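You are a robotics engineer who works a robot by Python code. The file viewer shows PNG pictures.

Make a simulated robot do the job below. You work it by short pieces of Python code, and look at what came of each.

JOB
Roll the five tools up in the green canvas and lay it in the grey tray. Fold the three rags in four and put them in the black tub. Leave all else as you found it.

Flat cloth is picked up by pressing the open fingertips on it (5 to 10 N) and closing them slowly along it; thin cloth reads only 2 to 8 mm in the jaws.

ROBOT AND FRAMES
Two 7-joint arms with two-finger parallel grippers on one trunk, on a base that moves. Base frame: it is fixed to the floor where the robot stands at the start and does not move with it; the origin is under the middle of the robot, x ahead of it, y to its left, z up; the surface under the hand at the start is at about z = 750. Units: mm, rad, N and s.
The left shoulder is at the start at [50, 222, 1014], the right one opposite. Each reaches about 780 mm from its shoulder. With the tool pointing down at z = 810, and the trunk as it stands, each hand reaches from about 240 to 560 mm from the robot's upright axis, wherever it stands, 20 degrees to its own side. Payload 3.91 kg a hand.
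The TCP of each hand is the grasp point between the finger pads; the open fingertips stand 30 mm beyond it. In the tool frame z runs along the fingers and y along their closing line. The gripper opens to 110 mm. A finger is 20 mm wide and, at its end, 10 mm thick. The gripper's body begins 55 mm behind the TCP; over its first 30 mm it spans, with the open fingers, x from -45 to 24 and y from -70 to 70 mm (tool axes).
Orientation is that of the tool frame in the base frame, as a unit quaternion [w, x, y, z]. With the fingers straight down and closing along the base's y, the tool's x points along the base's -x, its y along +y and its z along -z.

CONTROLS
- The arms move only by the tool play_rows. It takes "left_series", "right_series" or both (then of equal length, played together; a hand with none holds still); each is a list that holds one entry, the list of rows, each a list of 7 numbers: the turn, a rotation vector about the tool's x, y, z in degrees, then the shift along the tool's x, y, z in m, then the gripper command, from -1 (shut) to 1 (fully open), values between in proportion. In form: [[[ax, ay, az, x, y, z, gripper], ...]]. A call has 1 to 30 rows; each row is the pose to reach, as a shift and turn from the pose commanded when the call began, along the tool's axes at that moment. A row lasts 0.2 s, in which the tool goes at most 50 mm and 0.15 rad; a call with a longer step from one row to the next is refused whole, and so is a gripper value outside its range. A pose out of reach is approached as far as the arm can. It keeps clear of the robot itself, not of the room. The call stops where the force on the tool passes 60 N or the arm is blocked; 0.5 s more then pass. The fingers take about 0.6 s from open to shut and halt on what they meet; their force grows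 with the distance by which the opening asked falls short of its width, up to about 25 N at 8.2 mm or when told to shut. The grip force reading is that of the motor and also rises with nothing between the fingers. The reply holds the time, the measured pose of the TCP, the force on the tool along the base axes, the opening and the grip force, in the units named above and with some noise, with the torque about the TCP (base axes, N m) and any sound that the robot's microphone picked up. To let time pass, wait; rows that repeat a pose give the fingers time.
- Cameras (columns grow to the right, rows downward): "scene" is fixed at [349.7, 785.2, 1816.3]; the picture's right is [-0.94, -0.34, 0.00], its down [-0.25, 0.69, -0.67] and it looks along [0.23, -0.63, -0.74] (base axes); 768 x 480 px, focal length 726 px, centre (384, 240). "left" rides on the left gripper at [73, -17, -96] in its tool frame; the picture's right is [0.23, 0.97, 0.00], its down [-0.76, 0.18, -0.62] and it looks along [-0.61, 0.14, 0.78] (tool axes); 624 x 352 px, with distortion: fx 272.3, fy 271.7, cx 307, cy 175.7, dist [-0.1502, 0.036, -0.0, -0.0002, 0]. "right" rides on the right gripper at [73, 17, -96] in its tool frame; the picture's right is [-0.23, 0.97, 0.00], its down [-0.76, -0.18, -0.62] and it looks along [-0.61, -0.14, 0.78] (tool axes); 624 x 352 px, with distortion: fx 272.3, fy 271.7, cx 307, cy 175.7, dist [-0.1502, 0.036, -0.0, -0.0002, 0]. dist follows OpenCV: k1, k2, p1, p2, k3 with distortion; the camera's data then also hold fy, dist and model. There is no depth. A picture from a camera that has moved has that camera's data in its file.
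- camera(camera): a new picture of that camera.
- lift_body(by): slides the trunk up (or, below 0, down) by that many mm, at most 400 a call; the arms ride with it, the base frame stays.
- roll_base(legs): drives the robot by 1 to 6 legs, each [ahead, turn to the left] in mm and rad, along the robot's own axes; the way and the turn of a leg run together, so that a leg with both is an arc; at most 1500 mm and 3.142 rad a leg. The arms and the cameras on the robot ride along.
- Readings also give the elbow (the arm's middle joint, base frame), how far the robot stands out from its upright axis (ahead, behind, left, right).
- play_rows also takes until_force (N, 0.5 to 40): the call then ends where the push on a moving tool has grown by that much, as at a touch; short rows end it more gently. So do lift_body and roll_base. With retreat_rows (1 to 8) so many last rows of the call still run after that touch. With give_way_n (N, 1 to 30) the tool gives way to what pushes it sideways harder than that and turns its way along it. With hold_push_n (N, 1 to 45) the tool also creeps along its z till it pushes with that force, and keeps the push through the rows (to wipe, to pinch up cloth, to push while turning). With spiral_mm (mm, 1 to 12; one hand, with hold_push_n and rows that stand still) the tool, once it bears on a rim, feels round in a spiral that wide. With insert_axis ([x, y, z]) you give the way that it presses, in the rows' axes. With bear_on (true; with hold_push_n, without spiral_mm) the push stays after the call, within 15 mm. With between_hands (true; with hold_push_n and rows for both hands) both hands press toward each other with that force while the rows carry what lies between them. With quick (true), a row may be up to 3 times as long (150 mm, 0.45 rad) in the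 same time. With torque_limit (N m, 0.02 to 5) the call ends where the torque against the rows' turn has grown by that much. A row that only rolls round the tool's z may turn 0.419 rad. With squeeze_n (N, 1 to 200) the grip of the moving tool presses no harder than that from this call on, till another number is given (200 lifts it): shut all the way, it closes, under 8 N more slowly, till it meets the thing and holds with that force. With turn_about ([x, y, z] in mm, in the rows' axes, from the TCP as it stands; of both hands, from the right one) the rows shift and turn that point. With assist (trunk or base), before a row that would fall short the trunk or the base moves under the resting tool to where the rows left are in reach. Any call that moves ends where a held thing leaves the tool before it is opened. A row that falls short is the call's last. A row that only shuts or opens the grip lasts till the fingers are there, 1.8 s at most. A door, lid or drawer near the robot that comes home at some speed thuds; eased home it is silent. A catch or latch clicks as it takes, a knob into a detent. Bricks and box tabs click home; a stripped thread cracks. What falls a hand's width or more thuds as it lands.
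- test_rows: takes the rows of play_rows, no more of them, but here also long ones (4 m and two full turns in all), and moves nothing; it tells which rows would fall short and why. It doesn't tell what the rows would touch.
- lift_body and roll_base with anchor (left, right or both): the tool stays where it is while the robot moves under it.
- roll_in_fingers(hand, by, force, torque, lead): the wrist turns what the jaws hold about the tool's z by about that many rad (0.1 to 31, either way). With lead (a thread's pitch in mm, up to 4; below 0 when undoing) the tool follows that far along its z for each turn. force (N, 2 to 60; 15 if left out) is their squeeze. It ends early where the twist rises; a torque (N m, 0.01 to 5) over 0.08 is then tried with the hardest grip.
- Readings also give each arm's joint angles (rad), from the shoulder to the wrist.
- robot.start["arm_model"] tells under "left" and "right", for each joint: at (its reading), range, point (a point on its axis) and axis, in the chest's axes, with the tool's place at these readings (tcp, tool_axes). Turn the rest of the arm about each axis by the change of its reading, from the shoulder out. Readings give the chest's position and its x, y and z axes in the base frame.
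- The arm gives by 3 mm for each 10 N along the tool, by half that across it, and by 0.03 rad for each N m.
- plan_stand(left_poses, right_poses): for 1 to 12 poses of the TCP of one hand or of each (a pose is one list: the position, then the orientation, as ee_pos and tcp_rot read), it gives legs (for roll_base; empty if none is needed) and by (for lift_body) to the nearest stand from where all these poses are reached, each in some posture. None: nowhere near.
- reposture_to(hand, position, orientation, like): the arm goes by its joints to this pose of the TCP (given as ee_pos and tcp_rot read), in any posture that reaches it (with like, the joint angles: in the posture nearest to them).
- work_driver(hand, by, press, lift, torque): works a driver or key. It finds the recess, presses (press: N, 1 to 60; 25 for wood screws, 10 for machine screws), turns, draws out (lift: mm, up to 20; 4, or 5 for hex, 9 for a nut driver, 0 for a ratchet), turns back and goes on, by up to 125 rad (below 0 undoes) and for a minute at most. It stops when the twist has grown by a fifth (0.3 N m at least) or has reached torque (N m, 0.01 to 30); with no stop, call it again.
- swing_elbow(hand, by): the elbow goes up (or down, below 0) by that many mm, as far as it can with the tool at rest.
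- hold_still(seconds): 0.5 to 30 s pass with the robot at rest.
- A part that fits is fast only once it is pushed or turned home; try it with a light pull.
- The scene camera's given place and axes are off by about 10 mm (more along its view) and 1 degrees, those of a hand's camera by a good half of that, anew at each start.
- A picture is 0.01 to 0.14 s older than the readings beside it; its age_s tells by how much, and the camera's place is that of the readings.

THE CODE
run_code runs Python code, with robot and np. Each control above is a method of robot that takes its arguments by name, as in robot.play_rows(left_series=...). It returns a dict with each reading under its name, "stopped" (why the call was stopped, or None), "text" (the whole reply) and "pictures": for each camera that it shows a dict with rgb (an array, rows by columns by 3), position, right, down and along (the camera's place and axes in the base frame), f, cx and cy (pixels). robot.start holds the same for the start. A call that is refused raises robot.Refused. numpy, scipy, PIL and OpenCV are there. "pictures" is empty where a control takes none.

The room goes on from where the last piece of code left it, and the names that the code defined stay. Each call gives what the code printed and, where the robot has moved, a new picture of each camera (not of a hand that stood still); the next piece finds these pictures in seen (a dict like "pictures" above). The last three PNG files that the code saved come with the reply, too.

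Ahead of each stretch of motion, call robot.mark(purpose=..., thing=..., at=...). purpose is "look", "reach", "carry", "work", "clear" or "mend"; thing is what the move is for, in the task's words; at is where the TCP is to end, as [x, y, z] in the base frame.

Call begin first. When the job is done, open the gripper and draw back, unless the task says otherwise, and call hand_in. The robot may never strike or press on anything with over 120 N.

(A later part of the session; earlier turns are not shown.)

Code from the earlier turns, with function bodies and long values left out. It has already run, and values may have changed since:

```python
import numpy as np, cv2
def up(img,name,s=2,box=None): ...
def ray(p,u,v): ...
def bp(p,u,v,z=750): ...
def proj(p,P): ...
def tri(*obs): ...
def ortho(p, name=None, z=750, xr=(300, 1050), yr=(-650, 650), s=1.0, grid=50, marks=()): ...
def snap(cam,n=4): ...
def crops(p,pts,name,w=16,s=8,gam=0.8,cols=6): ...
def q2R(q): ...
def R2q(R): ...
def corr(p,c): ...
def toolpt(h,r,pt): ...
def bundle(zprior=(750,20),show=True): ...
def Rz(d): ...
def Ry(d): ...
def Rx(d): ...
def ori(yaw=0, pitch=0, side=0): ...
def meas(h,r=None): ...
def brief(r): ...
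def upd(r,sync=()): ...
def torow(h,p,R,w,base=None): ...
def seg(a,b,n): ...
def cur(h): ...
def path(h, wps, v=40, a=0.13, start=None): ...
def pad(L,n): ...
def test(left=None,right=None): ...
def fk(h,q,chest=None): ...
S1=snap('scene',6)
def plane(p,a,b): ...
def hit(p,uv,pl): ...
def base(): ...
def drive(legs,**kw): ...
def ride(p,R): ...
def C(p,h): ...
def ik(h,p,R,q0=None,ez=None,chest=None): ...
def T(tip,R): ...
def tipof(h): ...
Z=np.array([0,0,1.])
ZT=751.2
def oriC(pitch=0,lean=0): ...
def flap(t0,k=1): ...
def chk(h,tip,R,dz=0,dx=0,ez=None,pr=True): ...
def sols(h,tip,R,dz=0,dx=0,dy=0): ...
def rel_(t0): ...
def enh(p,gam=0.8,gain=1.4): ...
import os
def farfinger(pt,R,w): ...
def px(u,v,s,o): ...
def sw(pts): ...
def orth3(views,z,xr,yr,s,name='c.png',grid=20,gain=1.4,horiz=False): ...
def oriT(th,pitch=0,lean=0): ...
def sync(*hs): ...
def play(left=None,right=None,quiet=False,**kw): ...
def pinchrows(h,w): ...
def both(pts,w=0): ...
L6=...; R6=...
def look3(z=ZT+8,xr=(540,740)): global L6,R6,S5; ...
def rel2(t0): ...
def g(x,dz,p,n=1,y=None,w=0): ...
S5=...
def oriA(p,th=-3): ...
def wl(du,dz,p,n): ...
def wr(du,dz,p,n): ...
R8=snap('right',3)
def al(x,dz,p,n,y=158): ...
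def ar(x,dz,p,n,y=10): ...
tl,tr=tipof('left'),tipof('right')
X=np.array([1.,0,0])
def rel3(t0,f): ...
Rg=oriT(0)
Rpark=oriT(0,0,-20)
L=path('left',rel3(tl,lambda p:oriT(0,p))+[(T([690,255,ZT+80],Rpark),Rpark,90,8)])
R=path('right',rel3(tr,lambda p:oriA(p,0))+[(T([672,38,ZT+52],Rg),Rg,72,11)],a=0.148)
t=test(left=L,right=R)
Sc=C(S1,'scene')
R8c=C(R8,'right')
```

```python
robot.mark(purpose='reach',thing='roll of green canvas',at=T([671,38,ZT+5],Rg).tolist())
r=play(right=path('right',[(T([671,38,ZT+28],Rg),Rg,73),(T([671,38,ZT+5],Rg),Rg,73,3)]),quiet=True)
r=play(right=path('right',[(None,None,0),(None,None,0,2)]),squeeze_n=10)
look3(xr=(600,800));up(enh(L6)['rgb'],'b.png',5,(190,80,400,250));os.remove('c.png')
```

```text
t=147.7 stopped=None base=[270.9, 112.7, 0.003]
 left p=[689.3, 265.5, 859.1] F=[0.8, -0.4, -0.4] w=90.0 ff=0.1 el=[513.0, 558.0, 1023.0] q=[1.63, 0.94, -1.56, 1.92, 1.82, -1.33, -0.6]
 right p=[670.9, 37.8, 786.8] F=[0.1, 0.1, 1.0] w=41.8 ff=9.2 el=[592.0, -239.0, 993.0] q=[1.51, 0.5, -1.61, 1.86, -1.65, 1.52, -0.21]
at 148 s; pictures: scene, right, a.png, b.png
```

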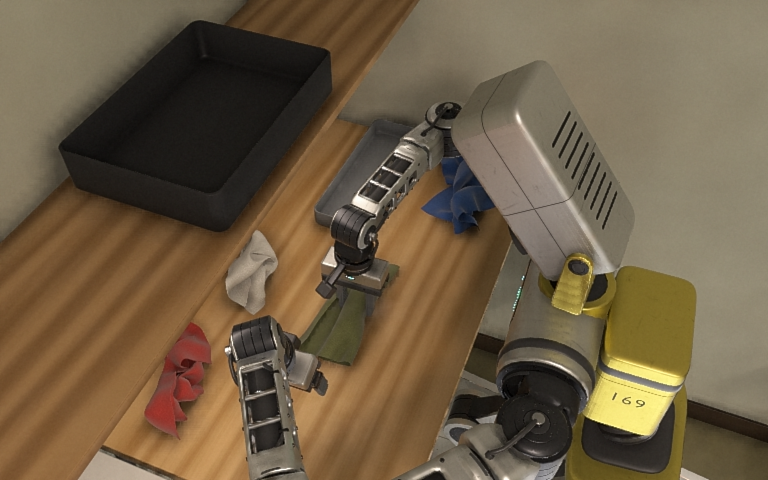

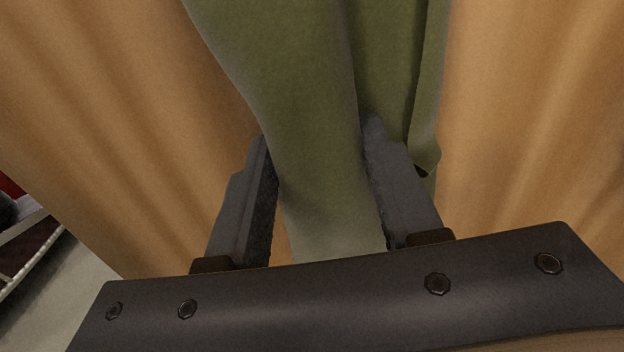

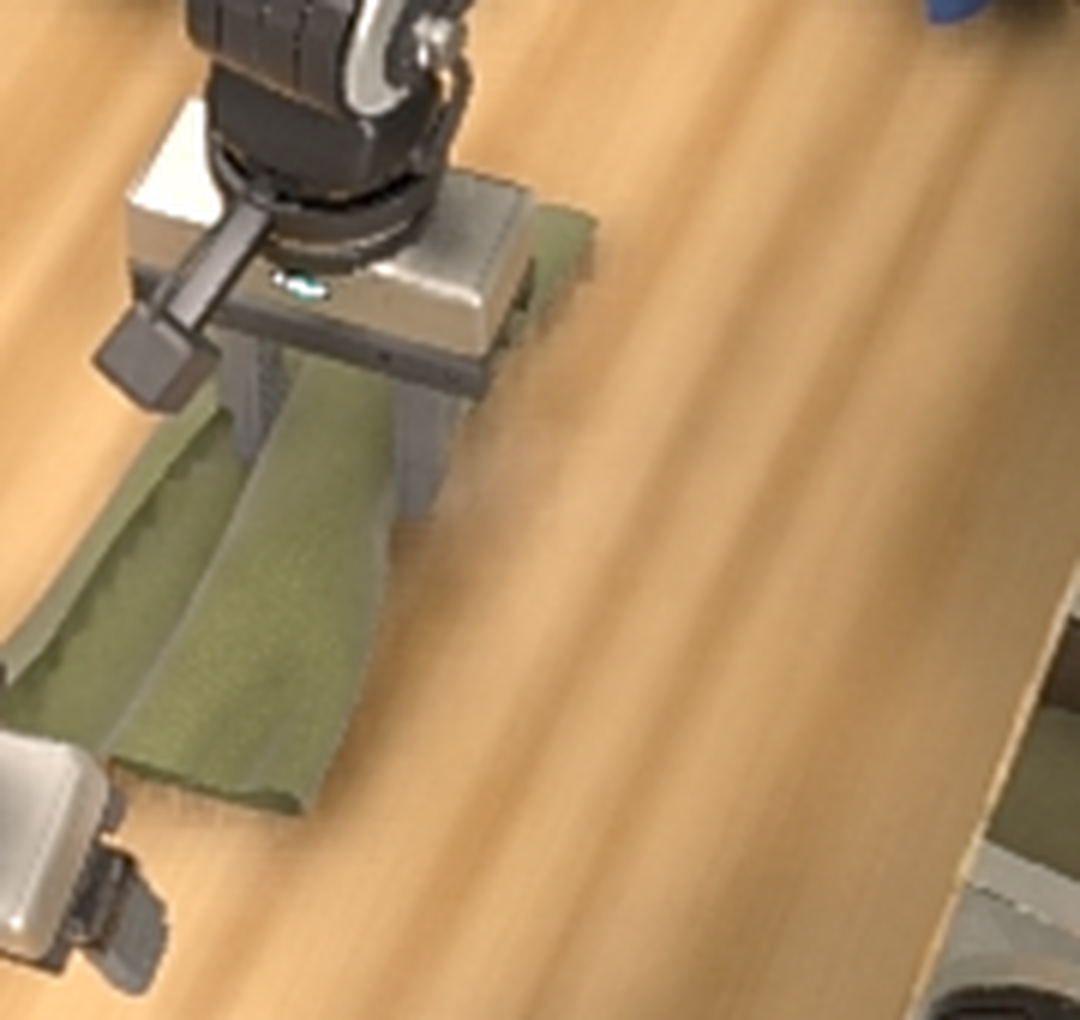

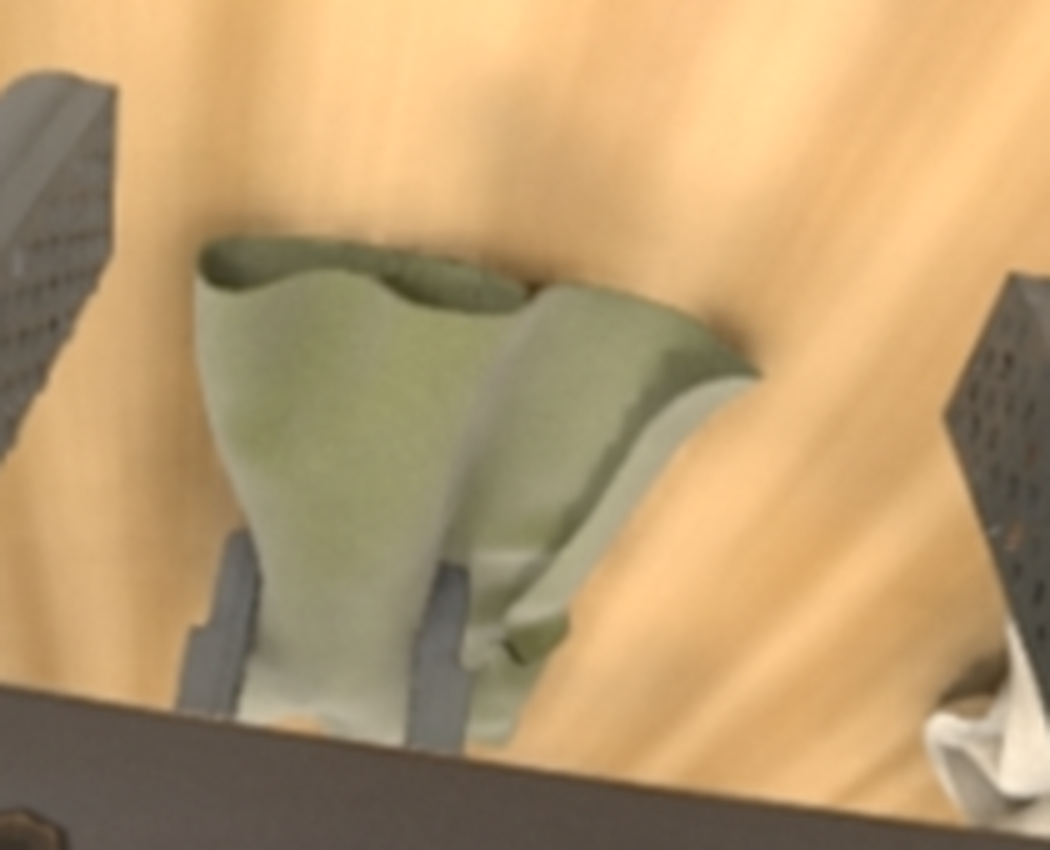

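```python
def gg(x,y,dz,p,th,n=1,w=0): R=oriT(th,p);return (T([x,y,ZT+dz],R),R,w,n)
robot.mark(purpose='carry',thing='roll of green canvas into the grey tray',at=gg(780,-296,8,10,-3.1)[0].tolist())
r=play(right=path('right',[gg(668,38,20,0,0,3),gg(655,25,72,0,-1,5)]))
look3(xr=(600,800));up(enh(L6)['rgb'],'b.png',5,(190,80,400,250));os.remove('c.png')
```

```text
t=149.2 stopped=stopped in row 6 (right hand): the held thing left the tool; the commanded pose is now the measured one base=[270.9, 112.7, 0.003]
 left p=[689.3, 265.6, 859.1] F=[0.6, -0.4, -0.3] w=90.0 ff=0.0 el=[513.0, 558.0, 1023.0] q=[1.63, 0.94, -1.56, 1.92, 1.82, -1.33, -0.6]
 right p=[660.1, 30.8, 831.3] F=[1.1, 0.1, -0.2] w=27.2 ff=0.1 el=[588.0, -249.0, 1014.0] q=[1.58, 0.53, -1.54, 1.92, -1.56, 1.6, -0.18]
TEXT: ['stopped in row 6 (right hand): the held thing left the tool; the commanded pose is now the measured one']
at 150 s; pictures: scene, right, a.png, b.png
```

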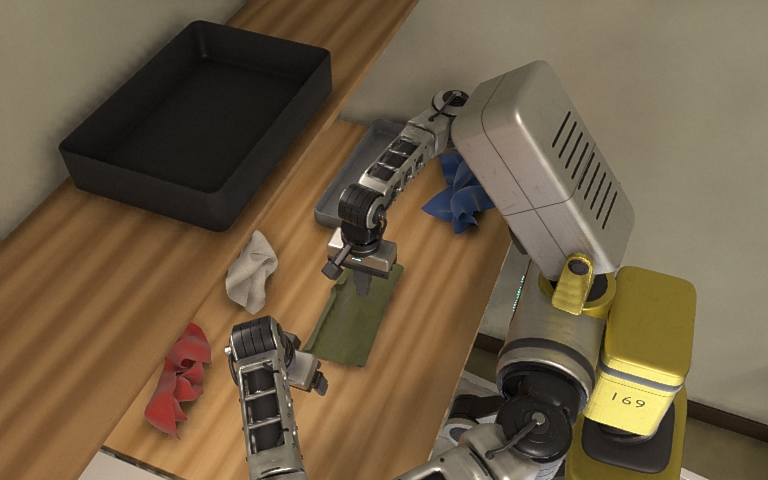

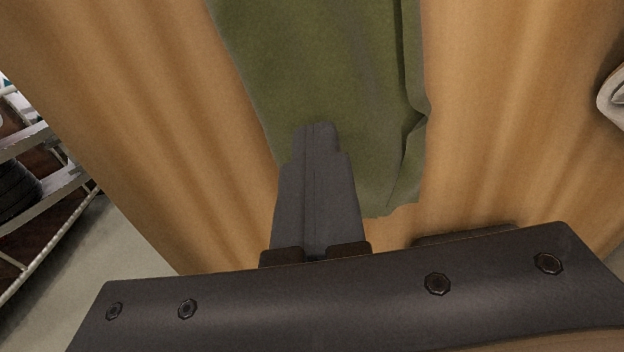

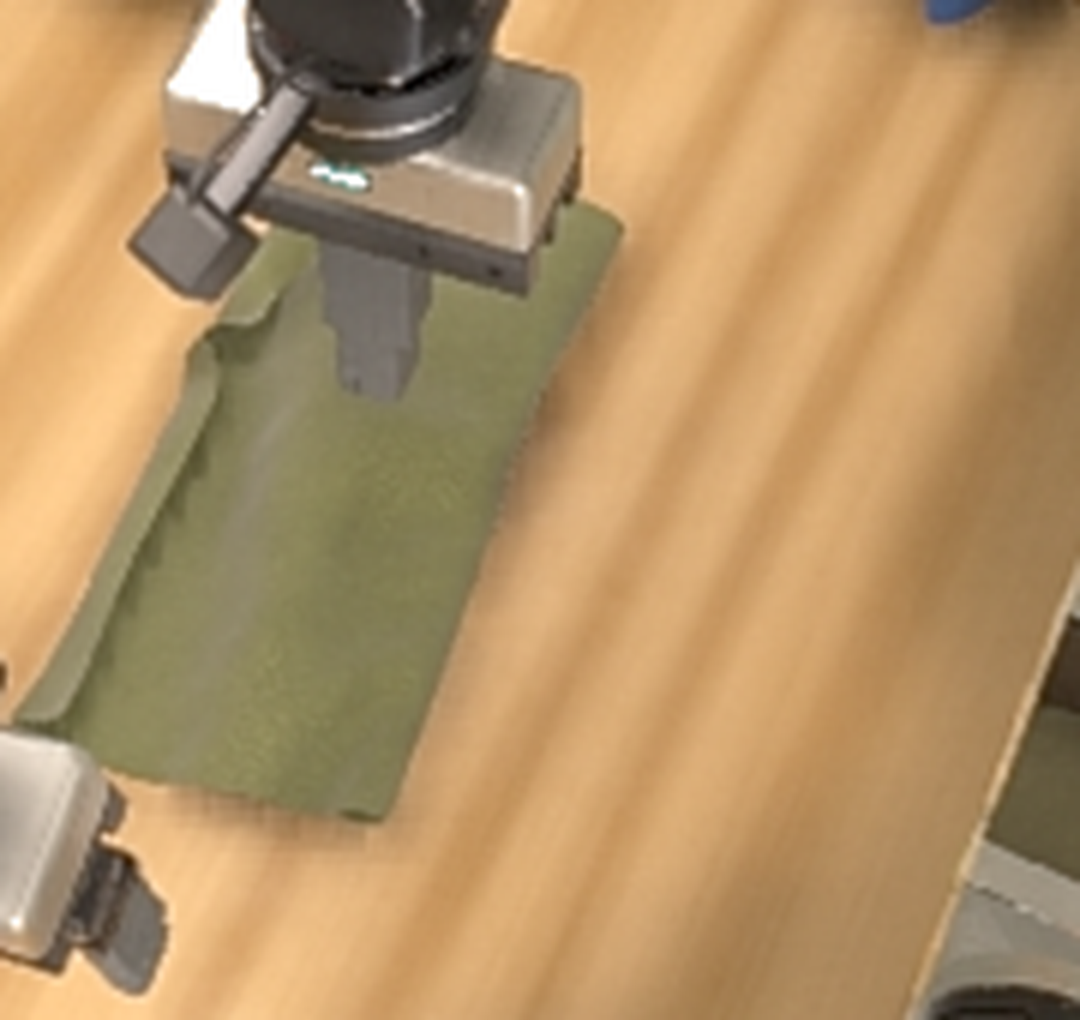

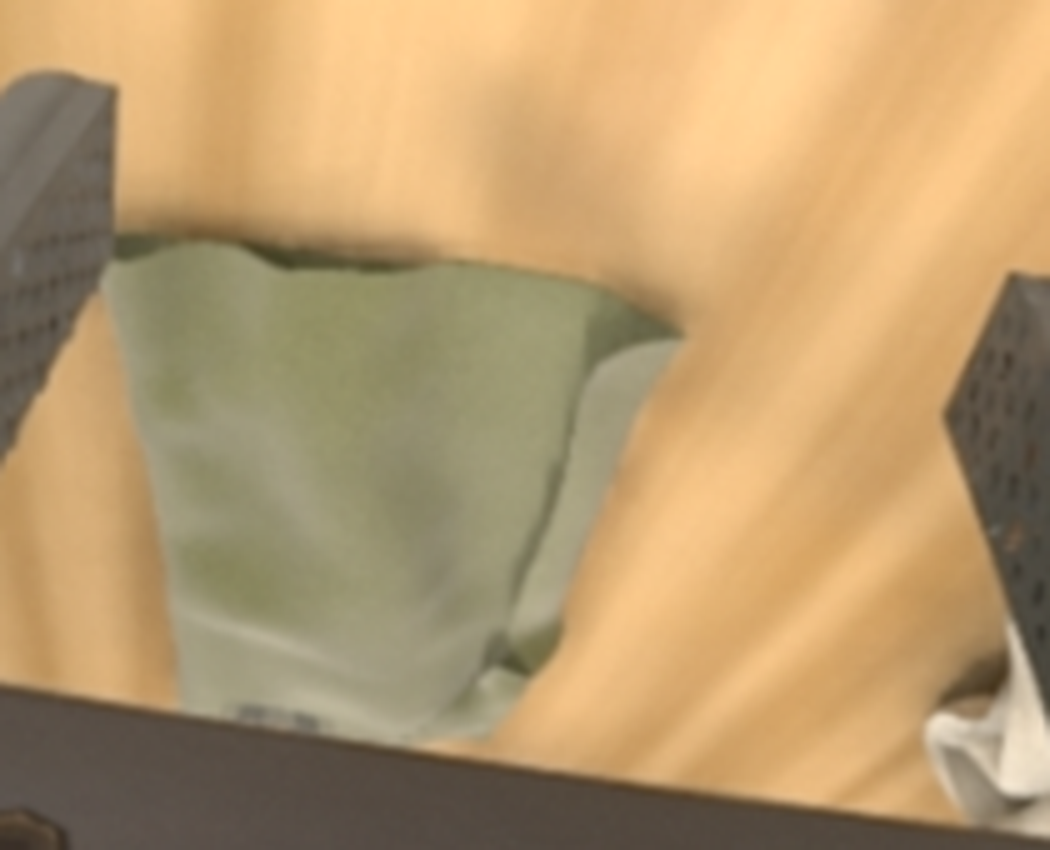

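```python
look3(ZT+15,(560,800))
up(L6['rgb'],'b.png',2,None) if False else None
from PIL import Image
Image.fromarray(np.vstack([L6['rgb'],R6['rgb']])).resize((1248,1408)).save('b.png')
print(meas('left'),meas('right'))
import inspect
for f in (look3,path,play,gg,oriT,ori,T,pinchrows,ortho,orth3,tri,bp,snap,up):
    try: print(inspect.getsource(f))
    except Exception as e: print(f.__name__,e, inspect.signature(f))
```

```text
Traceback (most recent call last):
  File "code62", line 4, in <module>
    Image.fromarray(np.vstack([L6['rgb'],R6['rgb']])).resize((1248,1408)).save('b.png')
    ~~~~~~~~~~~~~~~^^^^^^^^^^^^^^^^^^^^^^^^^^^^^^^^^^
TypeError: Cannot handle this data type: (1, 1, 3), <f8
at 150 s; pictures: c.png, a.png
```

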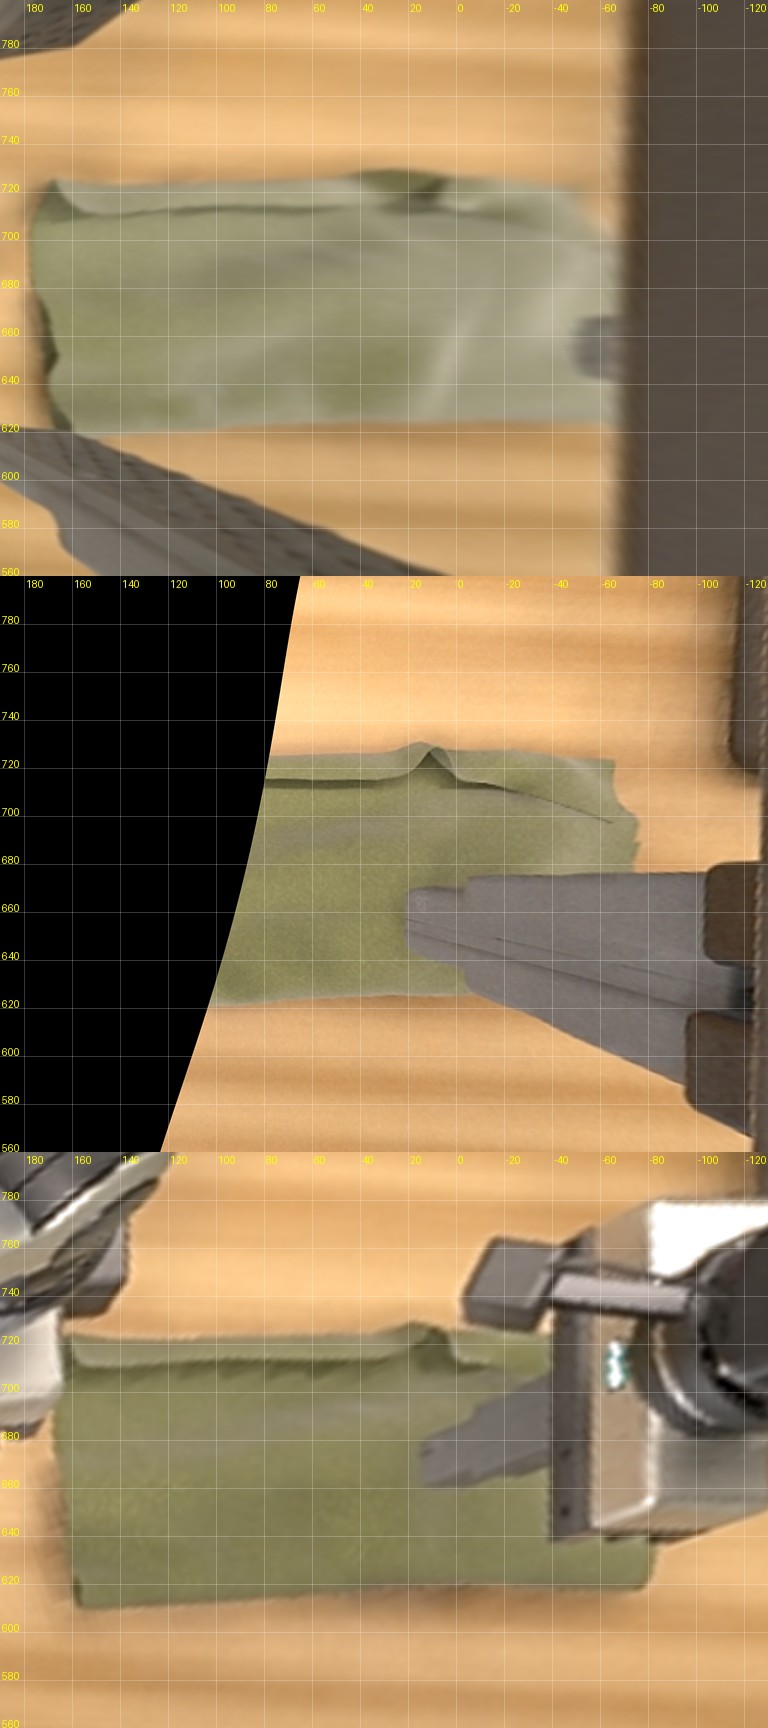

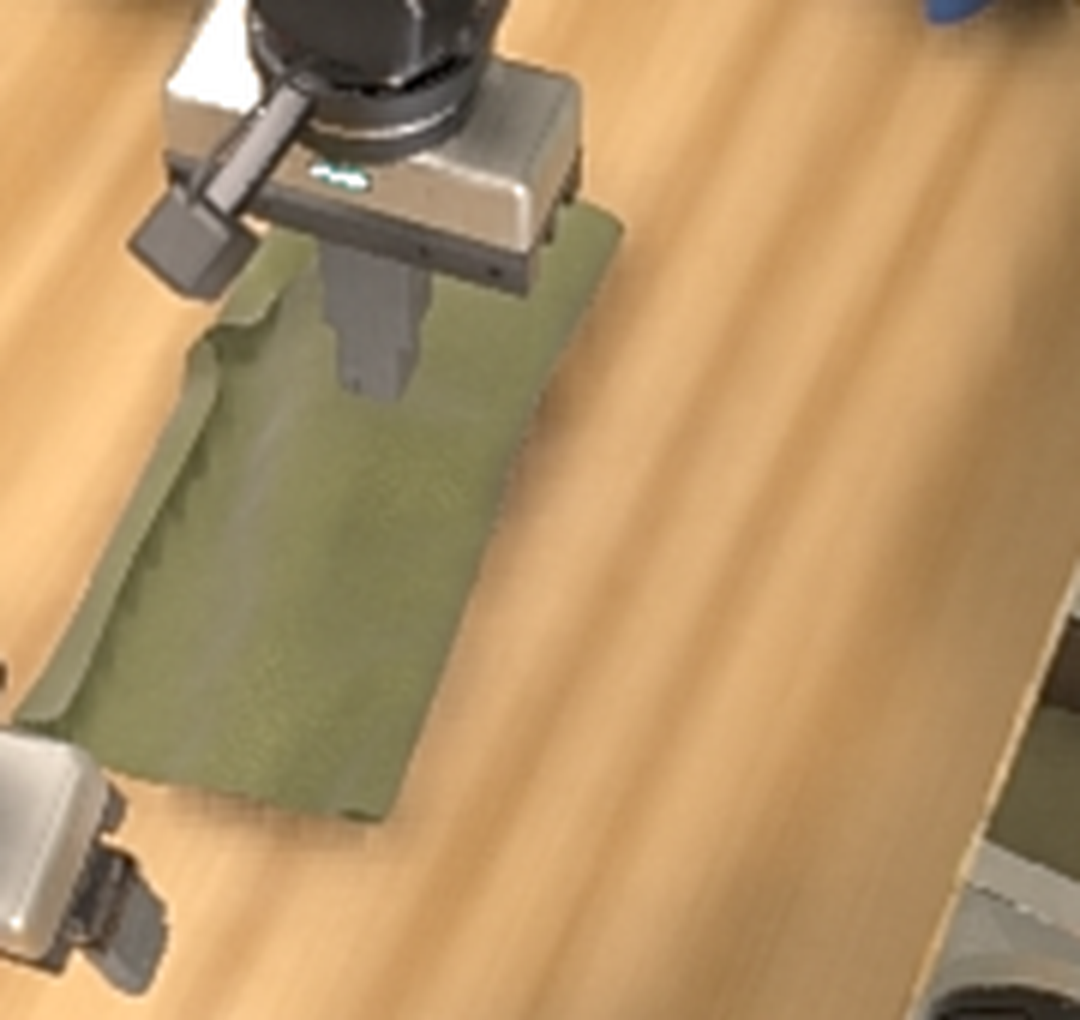

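```python
from PIL import Image
Image.fromarray(np.clip(np.vstack([L6['rgb'],R6['rgb']]),0,255).astype(np.uint8)).resize((1248,1408),Image.BICUBIC).save('b.png')
print(meas('left'),meas('right'))
import inspect
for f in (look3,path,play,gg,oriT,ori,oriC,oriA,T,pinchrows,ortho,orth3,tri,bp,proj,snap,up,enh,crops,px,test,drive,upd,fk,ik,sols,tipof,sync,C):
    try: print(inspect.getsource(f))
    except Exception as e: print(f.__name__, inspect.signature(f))
```

```text
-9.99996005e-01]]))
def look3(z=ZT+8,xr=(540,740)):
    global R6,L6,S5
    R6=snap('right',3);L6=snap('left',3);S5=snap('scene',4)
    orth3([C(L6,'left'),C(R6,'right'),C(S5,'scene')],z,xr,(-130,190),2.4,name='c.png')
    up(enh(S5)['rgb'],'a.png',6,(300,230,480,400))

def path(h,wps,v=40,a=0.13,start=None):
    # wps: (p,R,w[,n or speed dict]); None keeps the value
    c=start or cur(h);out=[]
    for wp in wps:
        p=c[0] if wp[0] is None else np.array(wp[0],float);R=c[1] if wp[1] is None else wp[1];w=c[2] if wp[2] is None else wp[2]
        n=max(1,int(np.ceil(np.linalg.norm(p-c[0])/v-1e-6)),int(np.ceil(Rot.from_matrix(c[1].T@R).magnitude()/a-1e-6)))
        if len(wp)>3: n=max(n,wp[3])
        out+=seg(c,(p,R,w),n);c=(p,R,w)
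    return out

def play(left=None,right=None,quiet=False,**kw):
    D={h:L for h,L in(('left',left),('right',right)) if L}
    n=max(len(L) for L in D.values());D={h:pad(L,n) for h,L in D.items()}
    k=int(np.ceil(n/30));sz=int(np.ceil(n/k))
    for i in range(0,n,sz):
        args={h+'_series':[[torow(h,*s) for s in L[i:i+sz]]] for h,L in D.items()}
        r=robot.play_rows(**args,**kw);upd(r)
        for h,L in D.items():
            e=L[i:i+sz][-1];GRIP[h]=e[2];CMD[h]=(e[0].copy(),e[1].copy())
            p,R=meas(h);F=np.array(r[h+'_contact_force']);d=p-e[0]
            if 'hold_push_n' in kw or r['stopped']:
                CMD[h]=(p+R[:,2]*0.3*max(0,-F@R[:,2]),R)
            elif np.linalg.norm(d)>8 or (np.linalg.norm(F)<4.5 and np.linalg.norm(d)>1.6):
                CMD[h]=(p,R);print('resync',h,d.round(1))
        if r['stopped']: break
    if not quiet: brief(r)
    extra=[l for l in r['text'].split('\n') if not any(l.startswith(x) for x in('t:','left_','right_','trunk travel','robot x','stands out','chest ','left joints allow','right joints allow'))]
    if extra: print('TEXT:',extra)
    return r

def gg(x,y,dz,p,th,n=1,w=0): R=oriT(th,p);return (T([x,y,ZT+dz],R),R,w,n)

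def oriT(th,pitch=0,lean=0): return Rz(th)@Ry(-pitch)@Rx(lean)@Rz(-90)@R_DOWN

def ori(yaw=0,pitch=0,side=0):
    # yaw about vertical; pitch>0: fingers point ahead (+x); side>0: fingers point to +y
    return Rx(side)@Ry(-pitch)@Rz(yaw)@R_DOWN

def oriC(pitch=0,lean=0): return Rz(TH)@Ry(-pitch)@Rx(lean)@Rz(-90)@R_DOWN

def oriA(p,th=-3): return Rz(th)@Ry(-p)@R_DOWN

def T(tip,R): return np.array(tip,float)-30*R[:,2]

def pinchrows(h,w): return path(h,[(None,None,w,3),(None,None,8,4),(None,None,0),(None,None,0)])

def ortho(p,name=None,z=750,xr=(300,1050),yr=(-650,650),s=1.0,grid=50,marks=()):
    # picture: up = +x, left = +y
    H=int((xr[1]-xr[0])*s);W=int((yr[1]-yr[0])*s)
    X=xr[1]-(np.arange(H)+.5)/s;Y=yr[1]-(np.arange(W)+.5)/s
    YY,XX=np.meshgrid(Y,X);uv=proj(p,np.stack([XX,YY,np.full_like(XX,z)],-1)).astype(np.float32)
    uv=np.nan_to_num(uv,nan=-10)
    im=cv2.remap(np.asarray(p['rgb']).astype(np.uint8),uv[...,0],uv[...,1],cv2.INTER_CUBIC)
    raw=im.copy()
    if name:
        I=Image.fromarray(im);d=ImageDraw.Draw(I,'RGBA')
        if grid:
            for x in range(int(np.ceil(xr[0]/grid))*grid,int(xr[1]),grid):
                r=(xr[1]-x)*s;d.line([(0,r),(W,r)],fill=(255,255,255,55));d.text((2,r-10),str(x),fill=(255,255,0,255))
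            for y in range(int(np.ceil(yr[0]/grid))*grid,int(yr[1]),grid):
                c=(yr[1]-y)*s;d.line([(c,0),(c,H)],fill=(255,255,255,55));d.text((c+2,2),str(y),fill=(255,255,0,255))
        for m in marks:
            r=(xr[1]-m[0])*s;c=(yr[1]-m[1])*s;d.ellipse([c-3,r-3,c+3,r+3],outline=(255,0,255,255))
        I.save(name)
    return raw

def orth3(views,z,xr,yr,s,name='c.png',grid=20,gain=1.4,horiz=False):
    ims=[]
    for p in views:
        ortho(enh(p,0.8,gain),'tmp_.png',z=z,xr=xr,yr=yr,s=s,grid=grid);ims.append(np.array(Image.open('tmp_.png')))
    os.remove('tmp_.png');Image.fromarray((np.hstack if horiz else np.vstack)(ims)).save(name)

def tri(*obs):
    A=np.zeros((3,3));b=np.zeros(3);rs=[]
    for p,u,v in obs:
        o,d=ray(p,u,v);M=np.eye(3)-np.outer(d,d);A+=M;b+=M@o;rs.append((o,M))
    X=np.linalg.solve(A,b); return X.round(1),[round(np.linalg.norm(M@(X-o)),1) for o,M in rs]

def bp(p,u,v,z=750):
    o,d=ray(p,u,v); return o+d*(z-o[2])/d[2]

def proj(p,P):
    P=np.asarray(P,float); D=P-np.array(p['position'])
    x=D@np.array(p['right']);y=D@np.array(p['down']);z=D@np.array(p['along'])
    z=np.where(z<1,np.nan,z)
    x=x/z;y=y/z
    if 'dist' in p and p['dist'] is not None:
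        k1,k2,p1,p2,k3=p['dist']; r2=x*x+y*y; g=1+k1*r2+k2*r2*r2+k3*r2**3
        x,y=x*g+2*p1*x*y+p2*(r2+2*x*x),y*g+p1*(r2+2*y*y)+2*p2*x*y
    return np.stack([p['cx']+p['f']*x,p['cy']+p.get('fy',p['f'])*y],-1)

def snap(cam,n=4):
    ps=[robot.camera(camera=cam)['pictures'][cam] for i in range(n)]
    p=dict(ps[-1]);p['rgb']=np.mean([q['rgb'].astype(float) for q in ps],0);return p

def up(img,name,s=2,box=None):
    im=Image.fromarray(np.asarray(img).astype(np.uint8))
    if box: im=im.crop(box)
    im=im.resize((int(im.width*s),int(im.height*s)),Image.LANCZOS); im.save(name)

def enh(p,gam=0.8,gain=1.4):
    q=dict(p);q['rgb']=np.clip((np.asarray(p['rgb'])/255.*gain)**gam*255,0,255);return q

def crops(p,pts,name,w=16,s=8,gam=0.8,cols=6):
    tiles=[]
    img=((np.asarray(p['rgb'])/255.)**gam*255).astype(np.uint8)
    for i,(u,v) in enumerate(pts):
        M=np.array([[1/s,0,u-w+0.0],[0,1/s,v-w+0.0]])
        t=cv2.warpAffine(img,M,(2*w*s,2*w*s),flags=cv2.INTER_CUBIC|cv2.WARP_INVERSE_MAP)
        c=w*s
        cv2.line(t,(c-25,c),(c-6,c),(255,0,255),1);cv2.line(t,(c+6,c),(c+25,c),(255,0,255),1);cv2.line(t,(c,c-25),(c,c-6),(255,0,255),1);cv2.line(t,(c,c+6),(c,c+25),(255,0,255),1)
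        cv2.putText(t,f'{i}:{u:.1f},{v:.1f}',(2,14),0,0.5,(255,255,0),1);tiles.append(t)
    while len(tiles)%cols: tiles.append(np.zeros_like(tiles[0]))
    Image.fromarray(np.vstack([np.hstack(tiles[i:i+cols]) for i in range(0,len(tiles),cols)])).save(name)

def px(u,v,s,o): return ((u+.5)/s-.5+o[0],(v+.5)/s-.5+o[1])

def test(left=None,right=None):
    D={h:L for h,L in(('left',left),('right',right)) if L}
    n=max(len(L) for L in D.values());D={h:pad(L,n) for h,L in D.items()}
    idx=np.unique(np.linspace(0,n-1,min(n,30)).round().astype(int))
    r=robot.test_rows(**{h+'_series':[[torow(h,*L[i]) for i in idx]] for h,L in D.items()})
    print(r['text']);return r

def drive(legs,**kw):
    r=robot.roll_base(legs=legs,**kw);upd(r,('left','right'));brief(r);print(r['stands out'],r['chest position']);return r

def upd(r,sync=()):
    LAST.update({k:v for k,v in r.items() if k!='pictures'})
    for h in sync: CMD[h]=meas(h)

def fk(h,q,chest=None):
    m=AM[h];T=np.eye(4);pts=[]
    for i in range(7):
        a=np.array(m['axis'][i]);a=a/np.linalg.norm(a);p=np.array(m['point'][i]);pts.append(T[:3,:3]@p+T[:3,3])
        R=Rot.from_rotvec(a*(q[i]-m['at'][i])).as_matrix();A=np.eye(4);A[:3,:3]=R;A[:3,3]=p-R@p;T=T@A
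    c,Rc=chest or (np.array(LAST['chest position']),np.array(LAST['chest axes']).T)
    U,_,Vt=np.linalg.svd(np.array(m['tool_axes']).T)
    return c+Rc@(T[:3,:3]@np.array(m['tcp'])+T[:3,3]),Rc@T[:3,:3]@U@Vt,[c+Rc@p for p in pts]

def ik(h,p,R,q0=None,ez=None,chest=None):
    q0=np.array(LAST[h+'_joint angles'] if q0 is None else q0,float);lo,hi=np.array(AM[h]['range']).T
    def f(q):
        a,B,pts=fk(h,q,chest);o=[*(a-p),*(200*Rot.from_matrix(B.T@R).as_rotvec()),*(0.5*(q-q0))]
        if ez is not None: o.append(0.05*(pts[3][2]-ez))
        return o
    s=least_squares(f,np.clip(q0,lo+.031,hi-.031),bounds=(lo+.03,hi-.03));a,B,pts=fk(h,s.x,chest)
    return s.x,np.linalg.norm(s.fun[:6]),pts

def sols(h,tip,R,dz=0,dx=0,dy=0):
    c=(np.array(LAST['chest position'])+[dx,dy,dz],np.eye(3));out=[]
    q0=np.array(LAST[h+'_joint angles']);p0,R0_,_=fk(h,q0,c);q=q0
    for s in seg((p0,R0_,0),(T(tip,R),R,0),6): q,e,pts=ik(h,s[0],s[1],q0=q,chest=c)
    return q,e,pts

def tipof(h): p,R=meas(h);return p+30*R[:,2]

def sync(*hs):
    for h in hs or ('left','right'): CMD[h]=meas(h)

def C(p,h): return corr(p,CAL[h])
at 150 s; pictures: b.png
```

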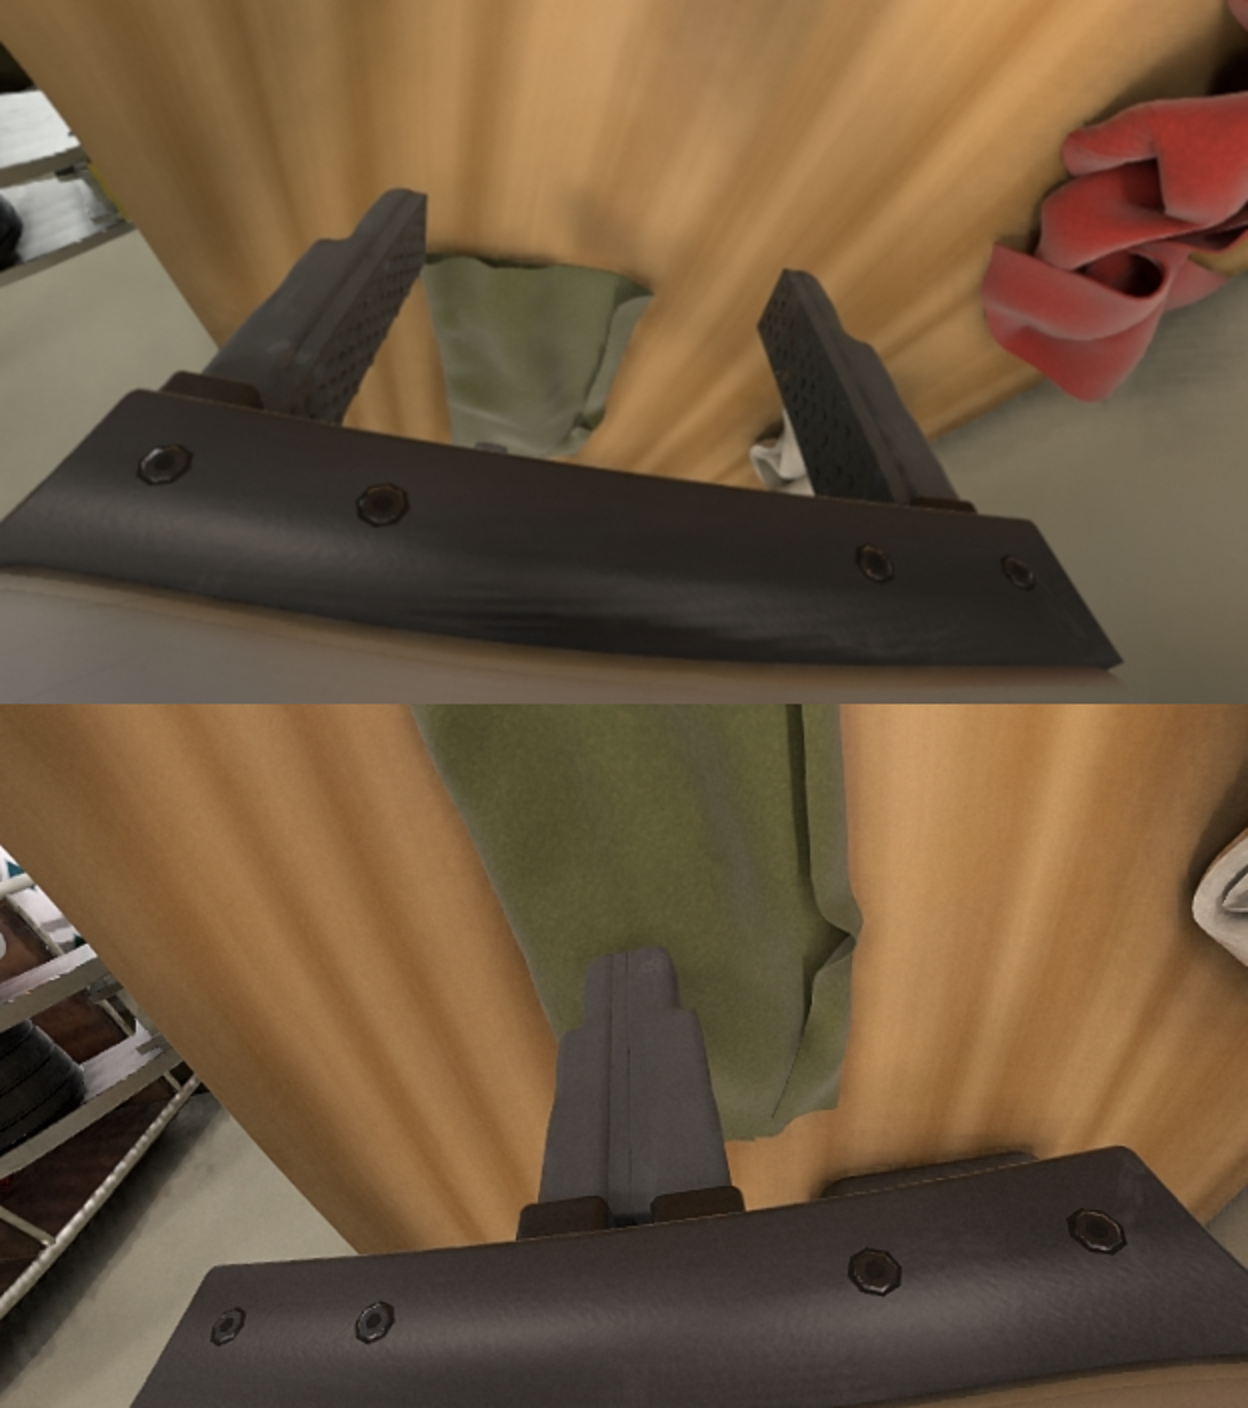

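```python
robot.mark(purpose='mend',thing='green canvas roll',at=[655,35,782])
r=play(right=path('right',[gg(656,34,42,0,1,3,84),gg(655,35,14,0,1,1,84),gg(655,35,3,0,1,2,84)]),squeeze_n=200)
r=play(right=path('right',[(None,None,84,2),(None,None,30,8),(None,None,10,3),(None,None,0),(None,None,0)]),hold_push_n=4)
print(tipof('right')-[0,0,ZT])
look3(ZT+15,(560,800))
Image.fromarray(np.clip(np.vstack([L6['rgb'],R6['rgb']]),0,255).astype(np.uint8)).resize((1248,1408),Image.BICUBIC).save('b.png')
```

```text
t=152.0 stopped=None base=[270.9, 112.7, 0.003]
 left p=[689.3, 265.6, 859.1] F=[0.7, -0.4, -0.3] w=90.0 ff=0.1 el=[513.0, 558.0, 1023.0] q=[1.63, 0.94, -1.56, 1.92, 1.82, -1.33, -0.6]
 right p=[654.7, 35.0, 784.2] F=[0.4, 0.9, 0.8] w=84.0 ff=0.1 el=[589.0, -246.0, 989.0] q=[1.49, 0.52, -1.61, 1.93, -1.66, 1.52, -0.17]
t=155.8 stopped=None base=[270.9, 112.7, 0.003]
 left p=[689.3, 265.6, 859.2] F=[0.8, 0.5, -0.3] w=90.0 ff=0.2 el=[513.0, 558.0, 1023.0] q=[1.63, 0.94, -1.56, 1.92, 1.82, -1.33, -0.6]
 right p=[655.0, 35.3, 781.2] F=[1.9, 1.2, 4.1] w=54.8 ff=24.2 el=[589.0, -245.0, 988.0] q=[1.49, 0.52, -1.61, 1.93, -1.67, 1.52, -0.18]
[6.55127705e+02 3.52588318e+01 3.00059712e-04]
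at 156 s; pictures: scene, right, c.png, a.png, b.png
```

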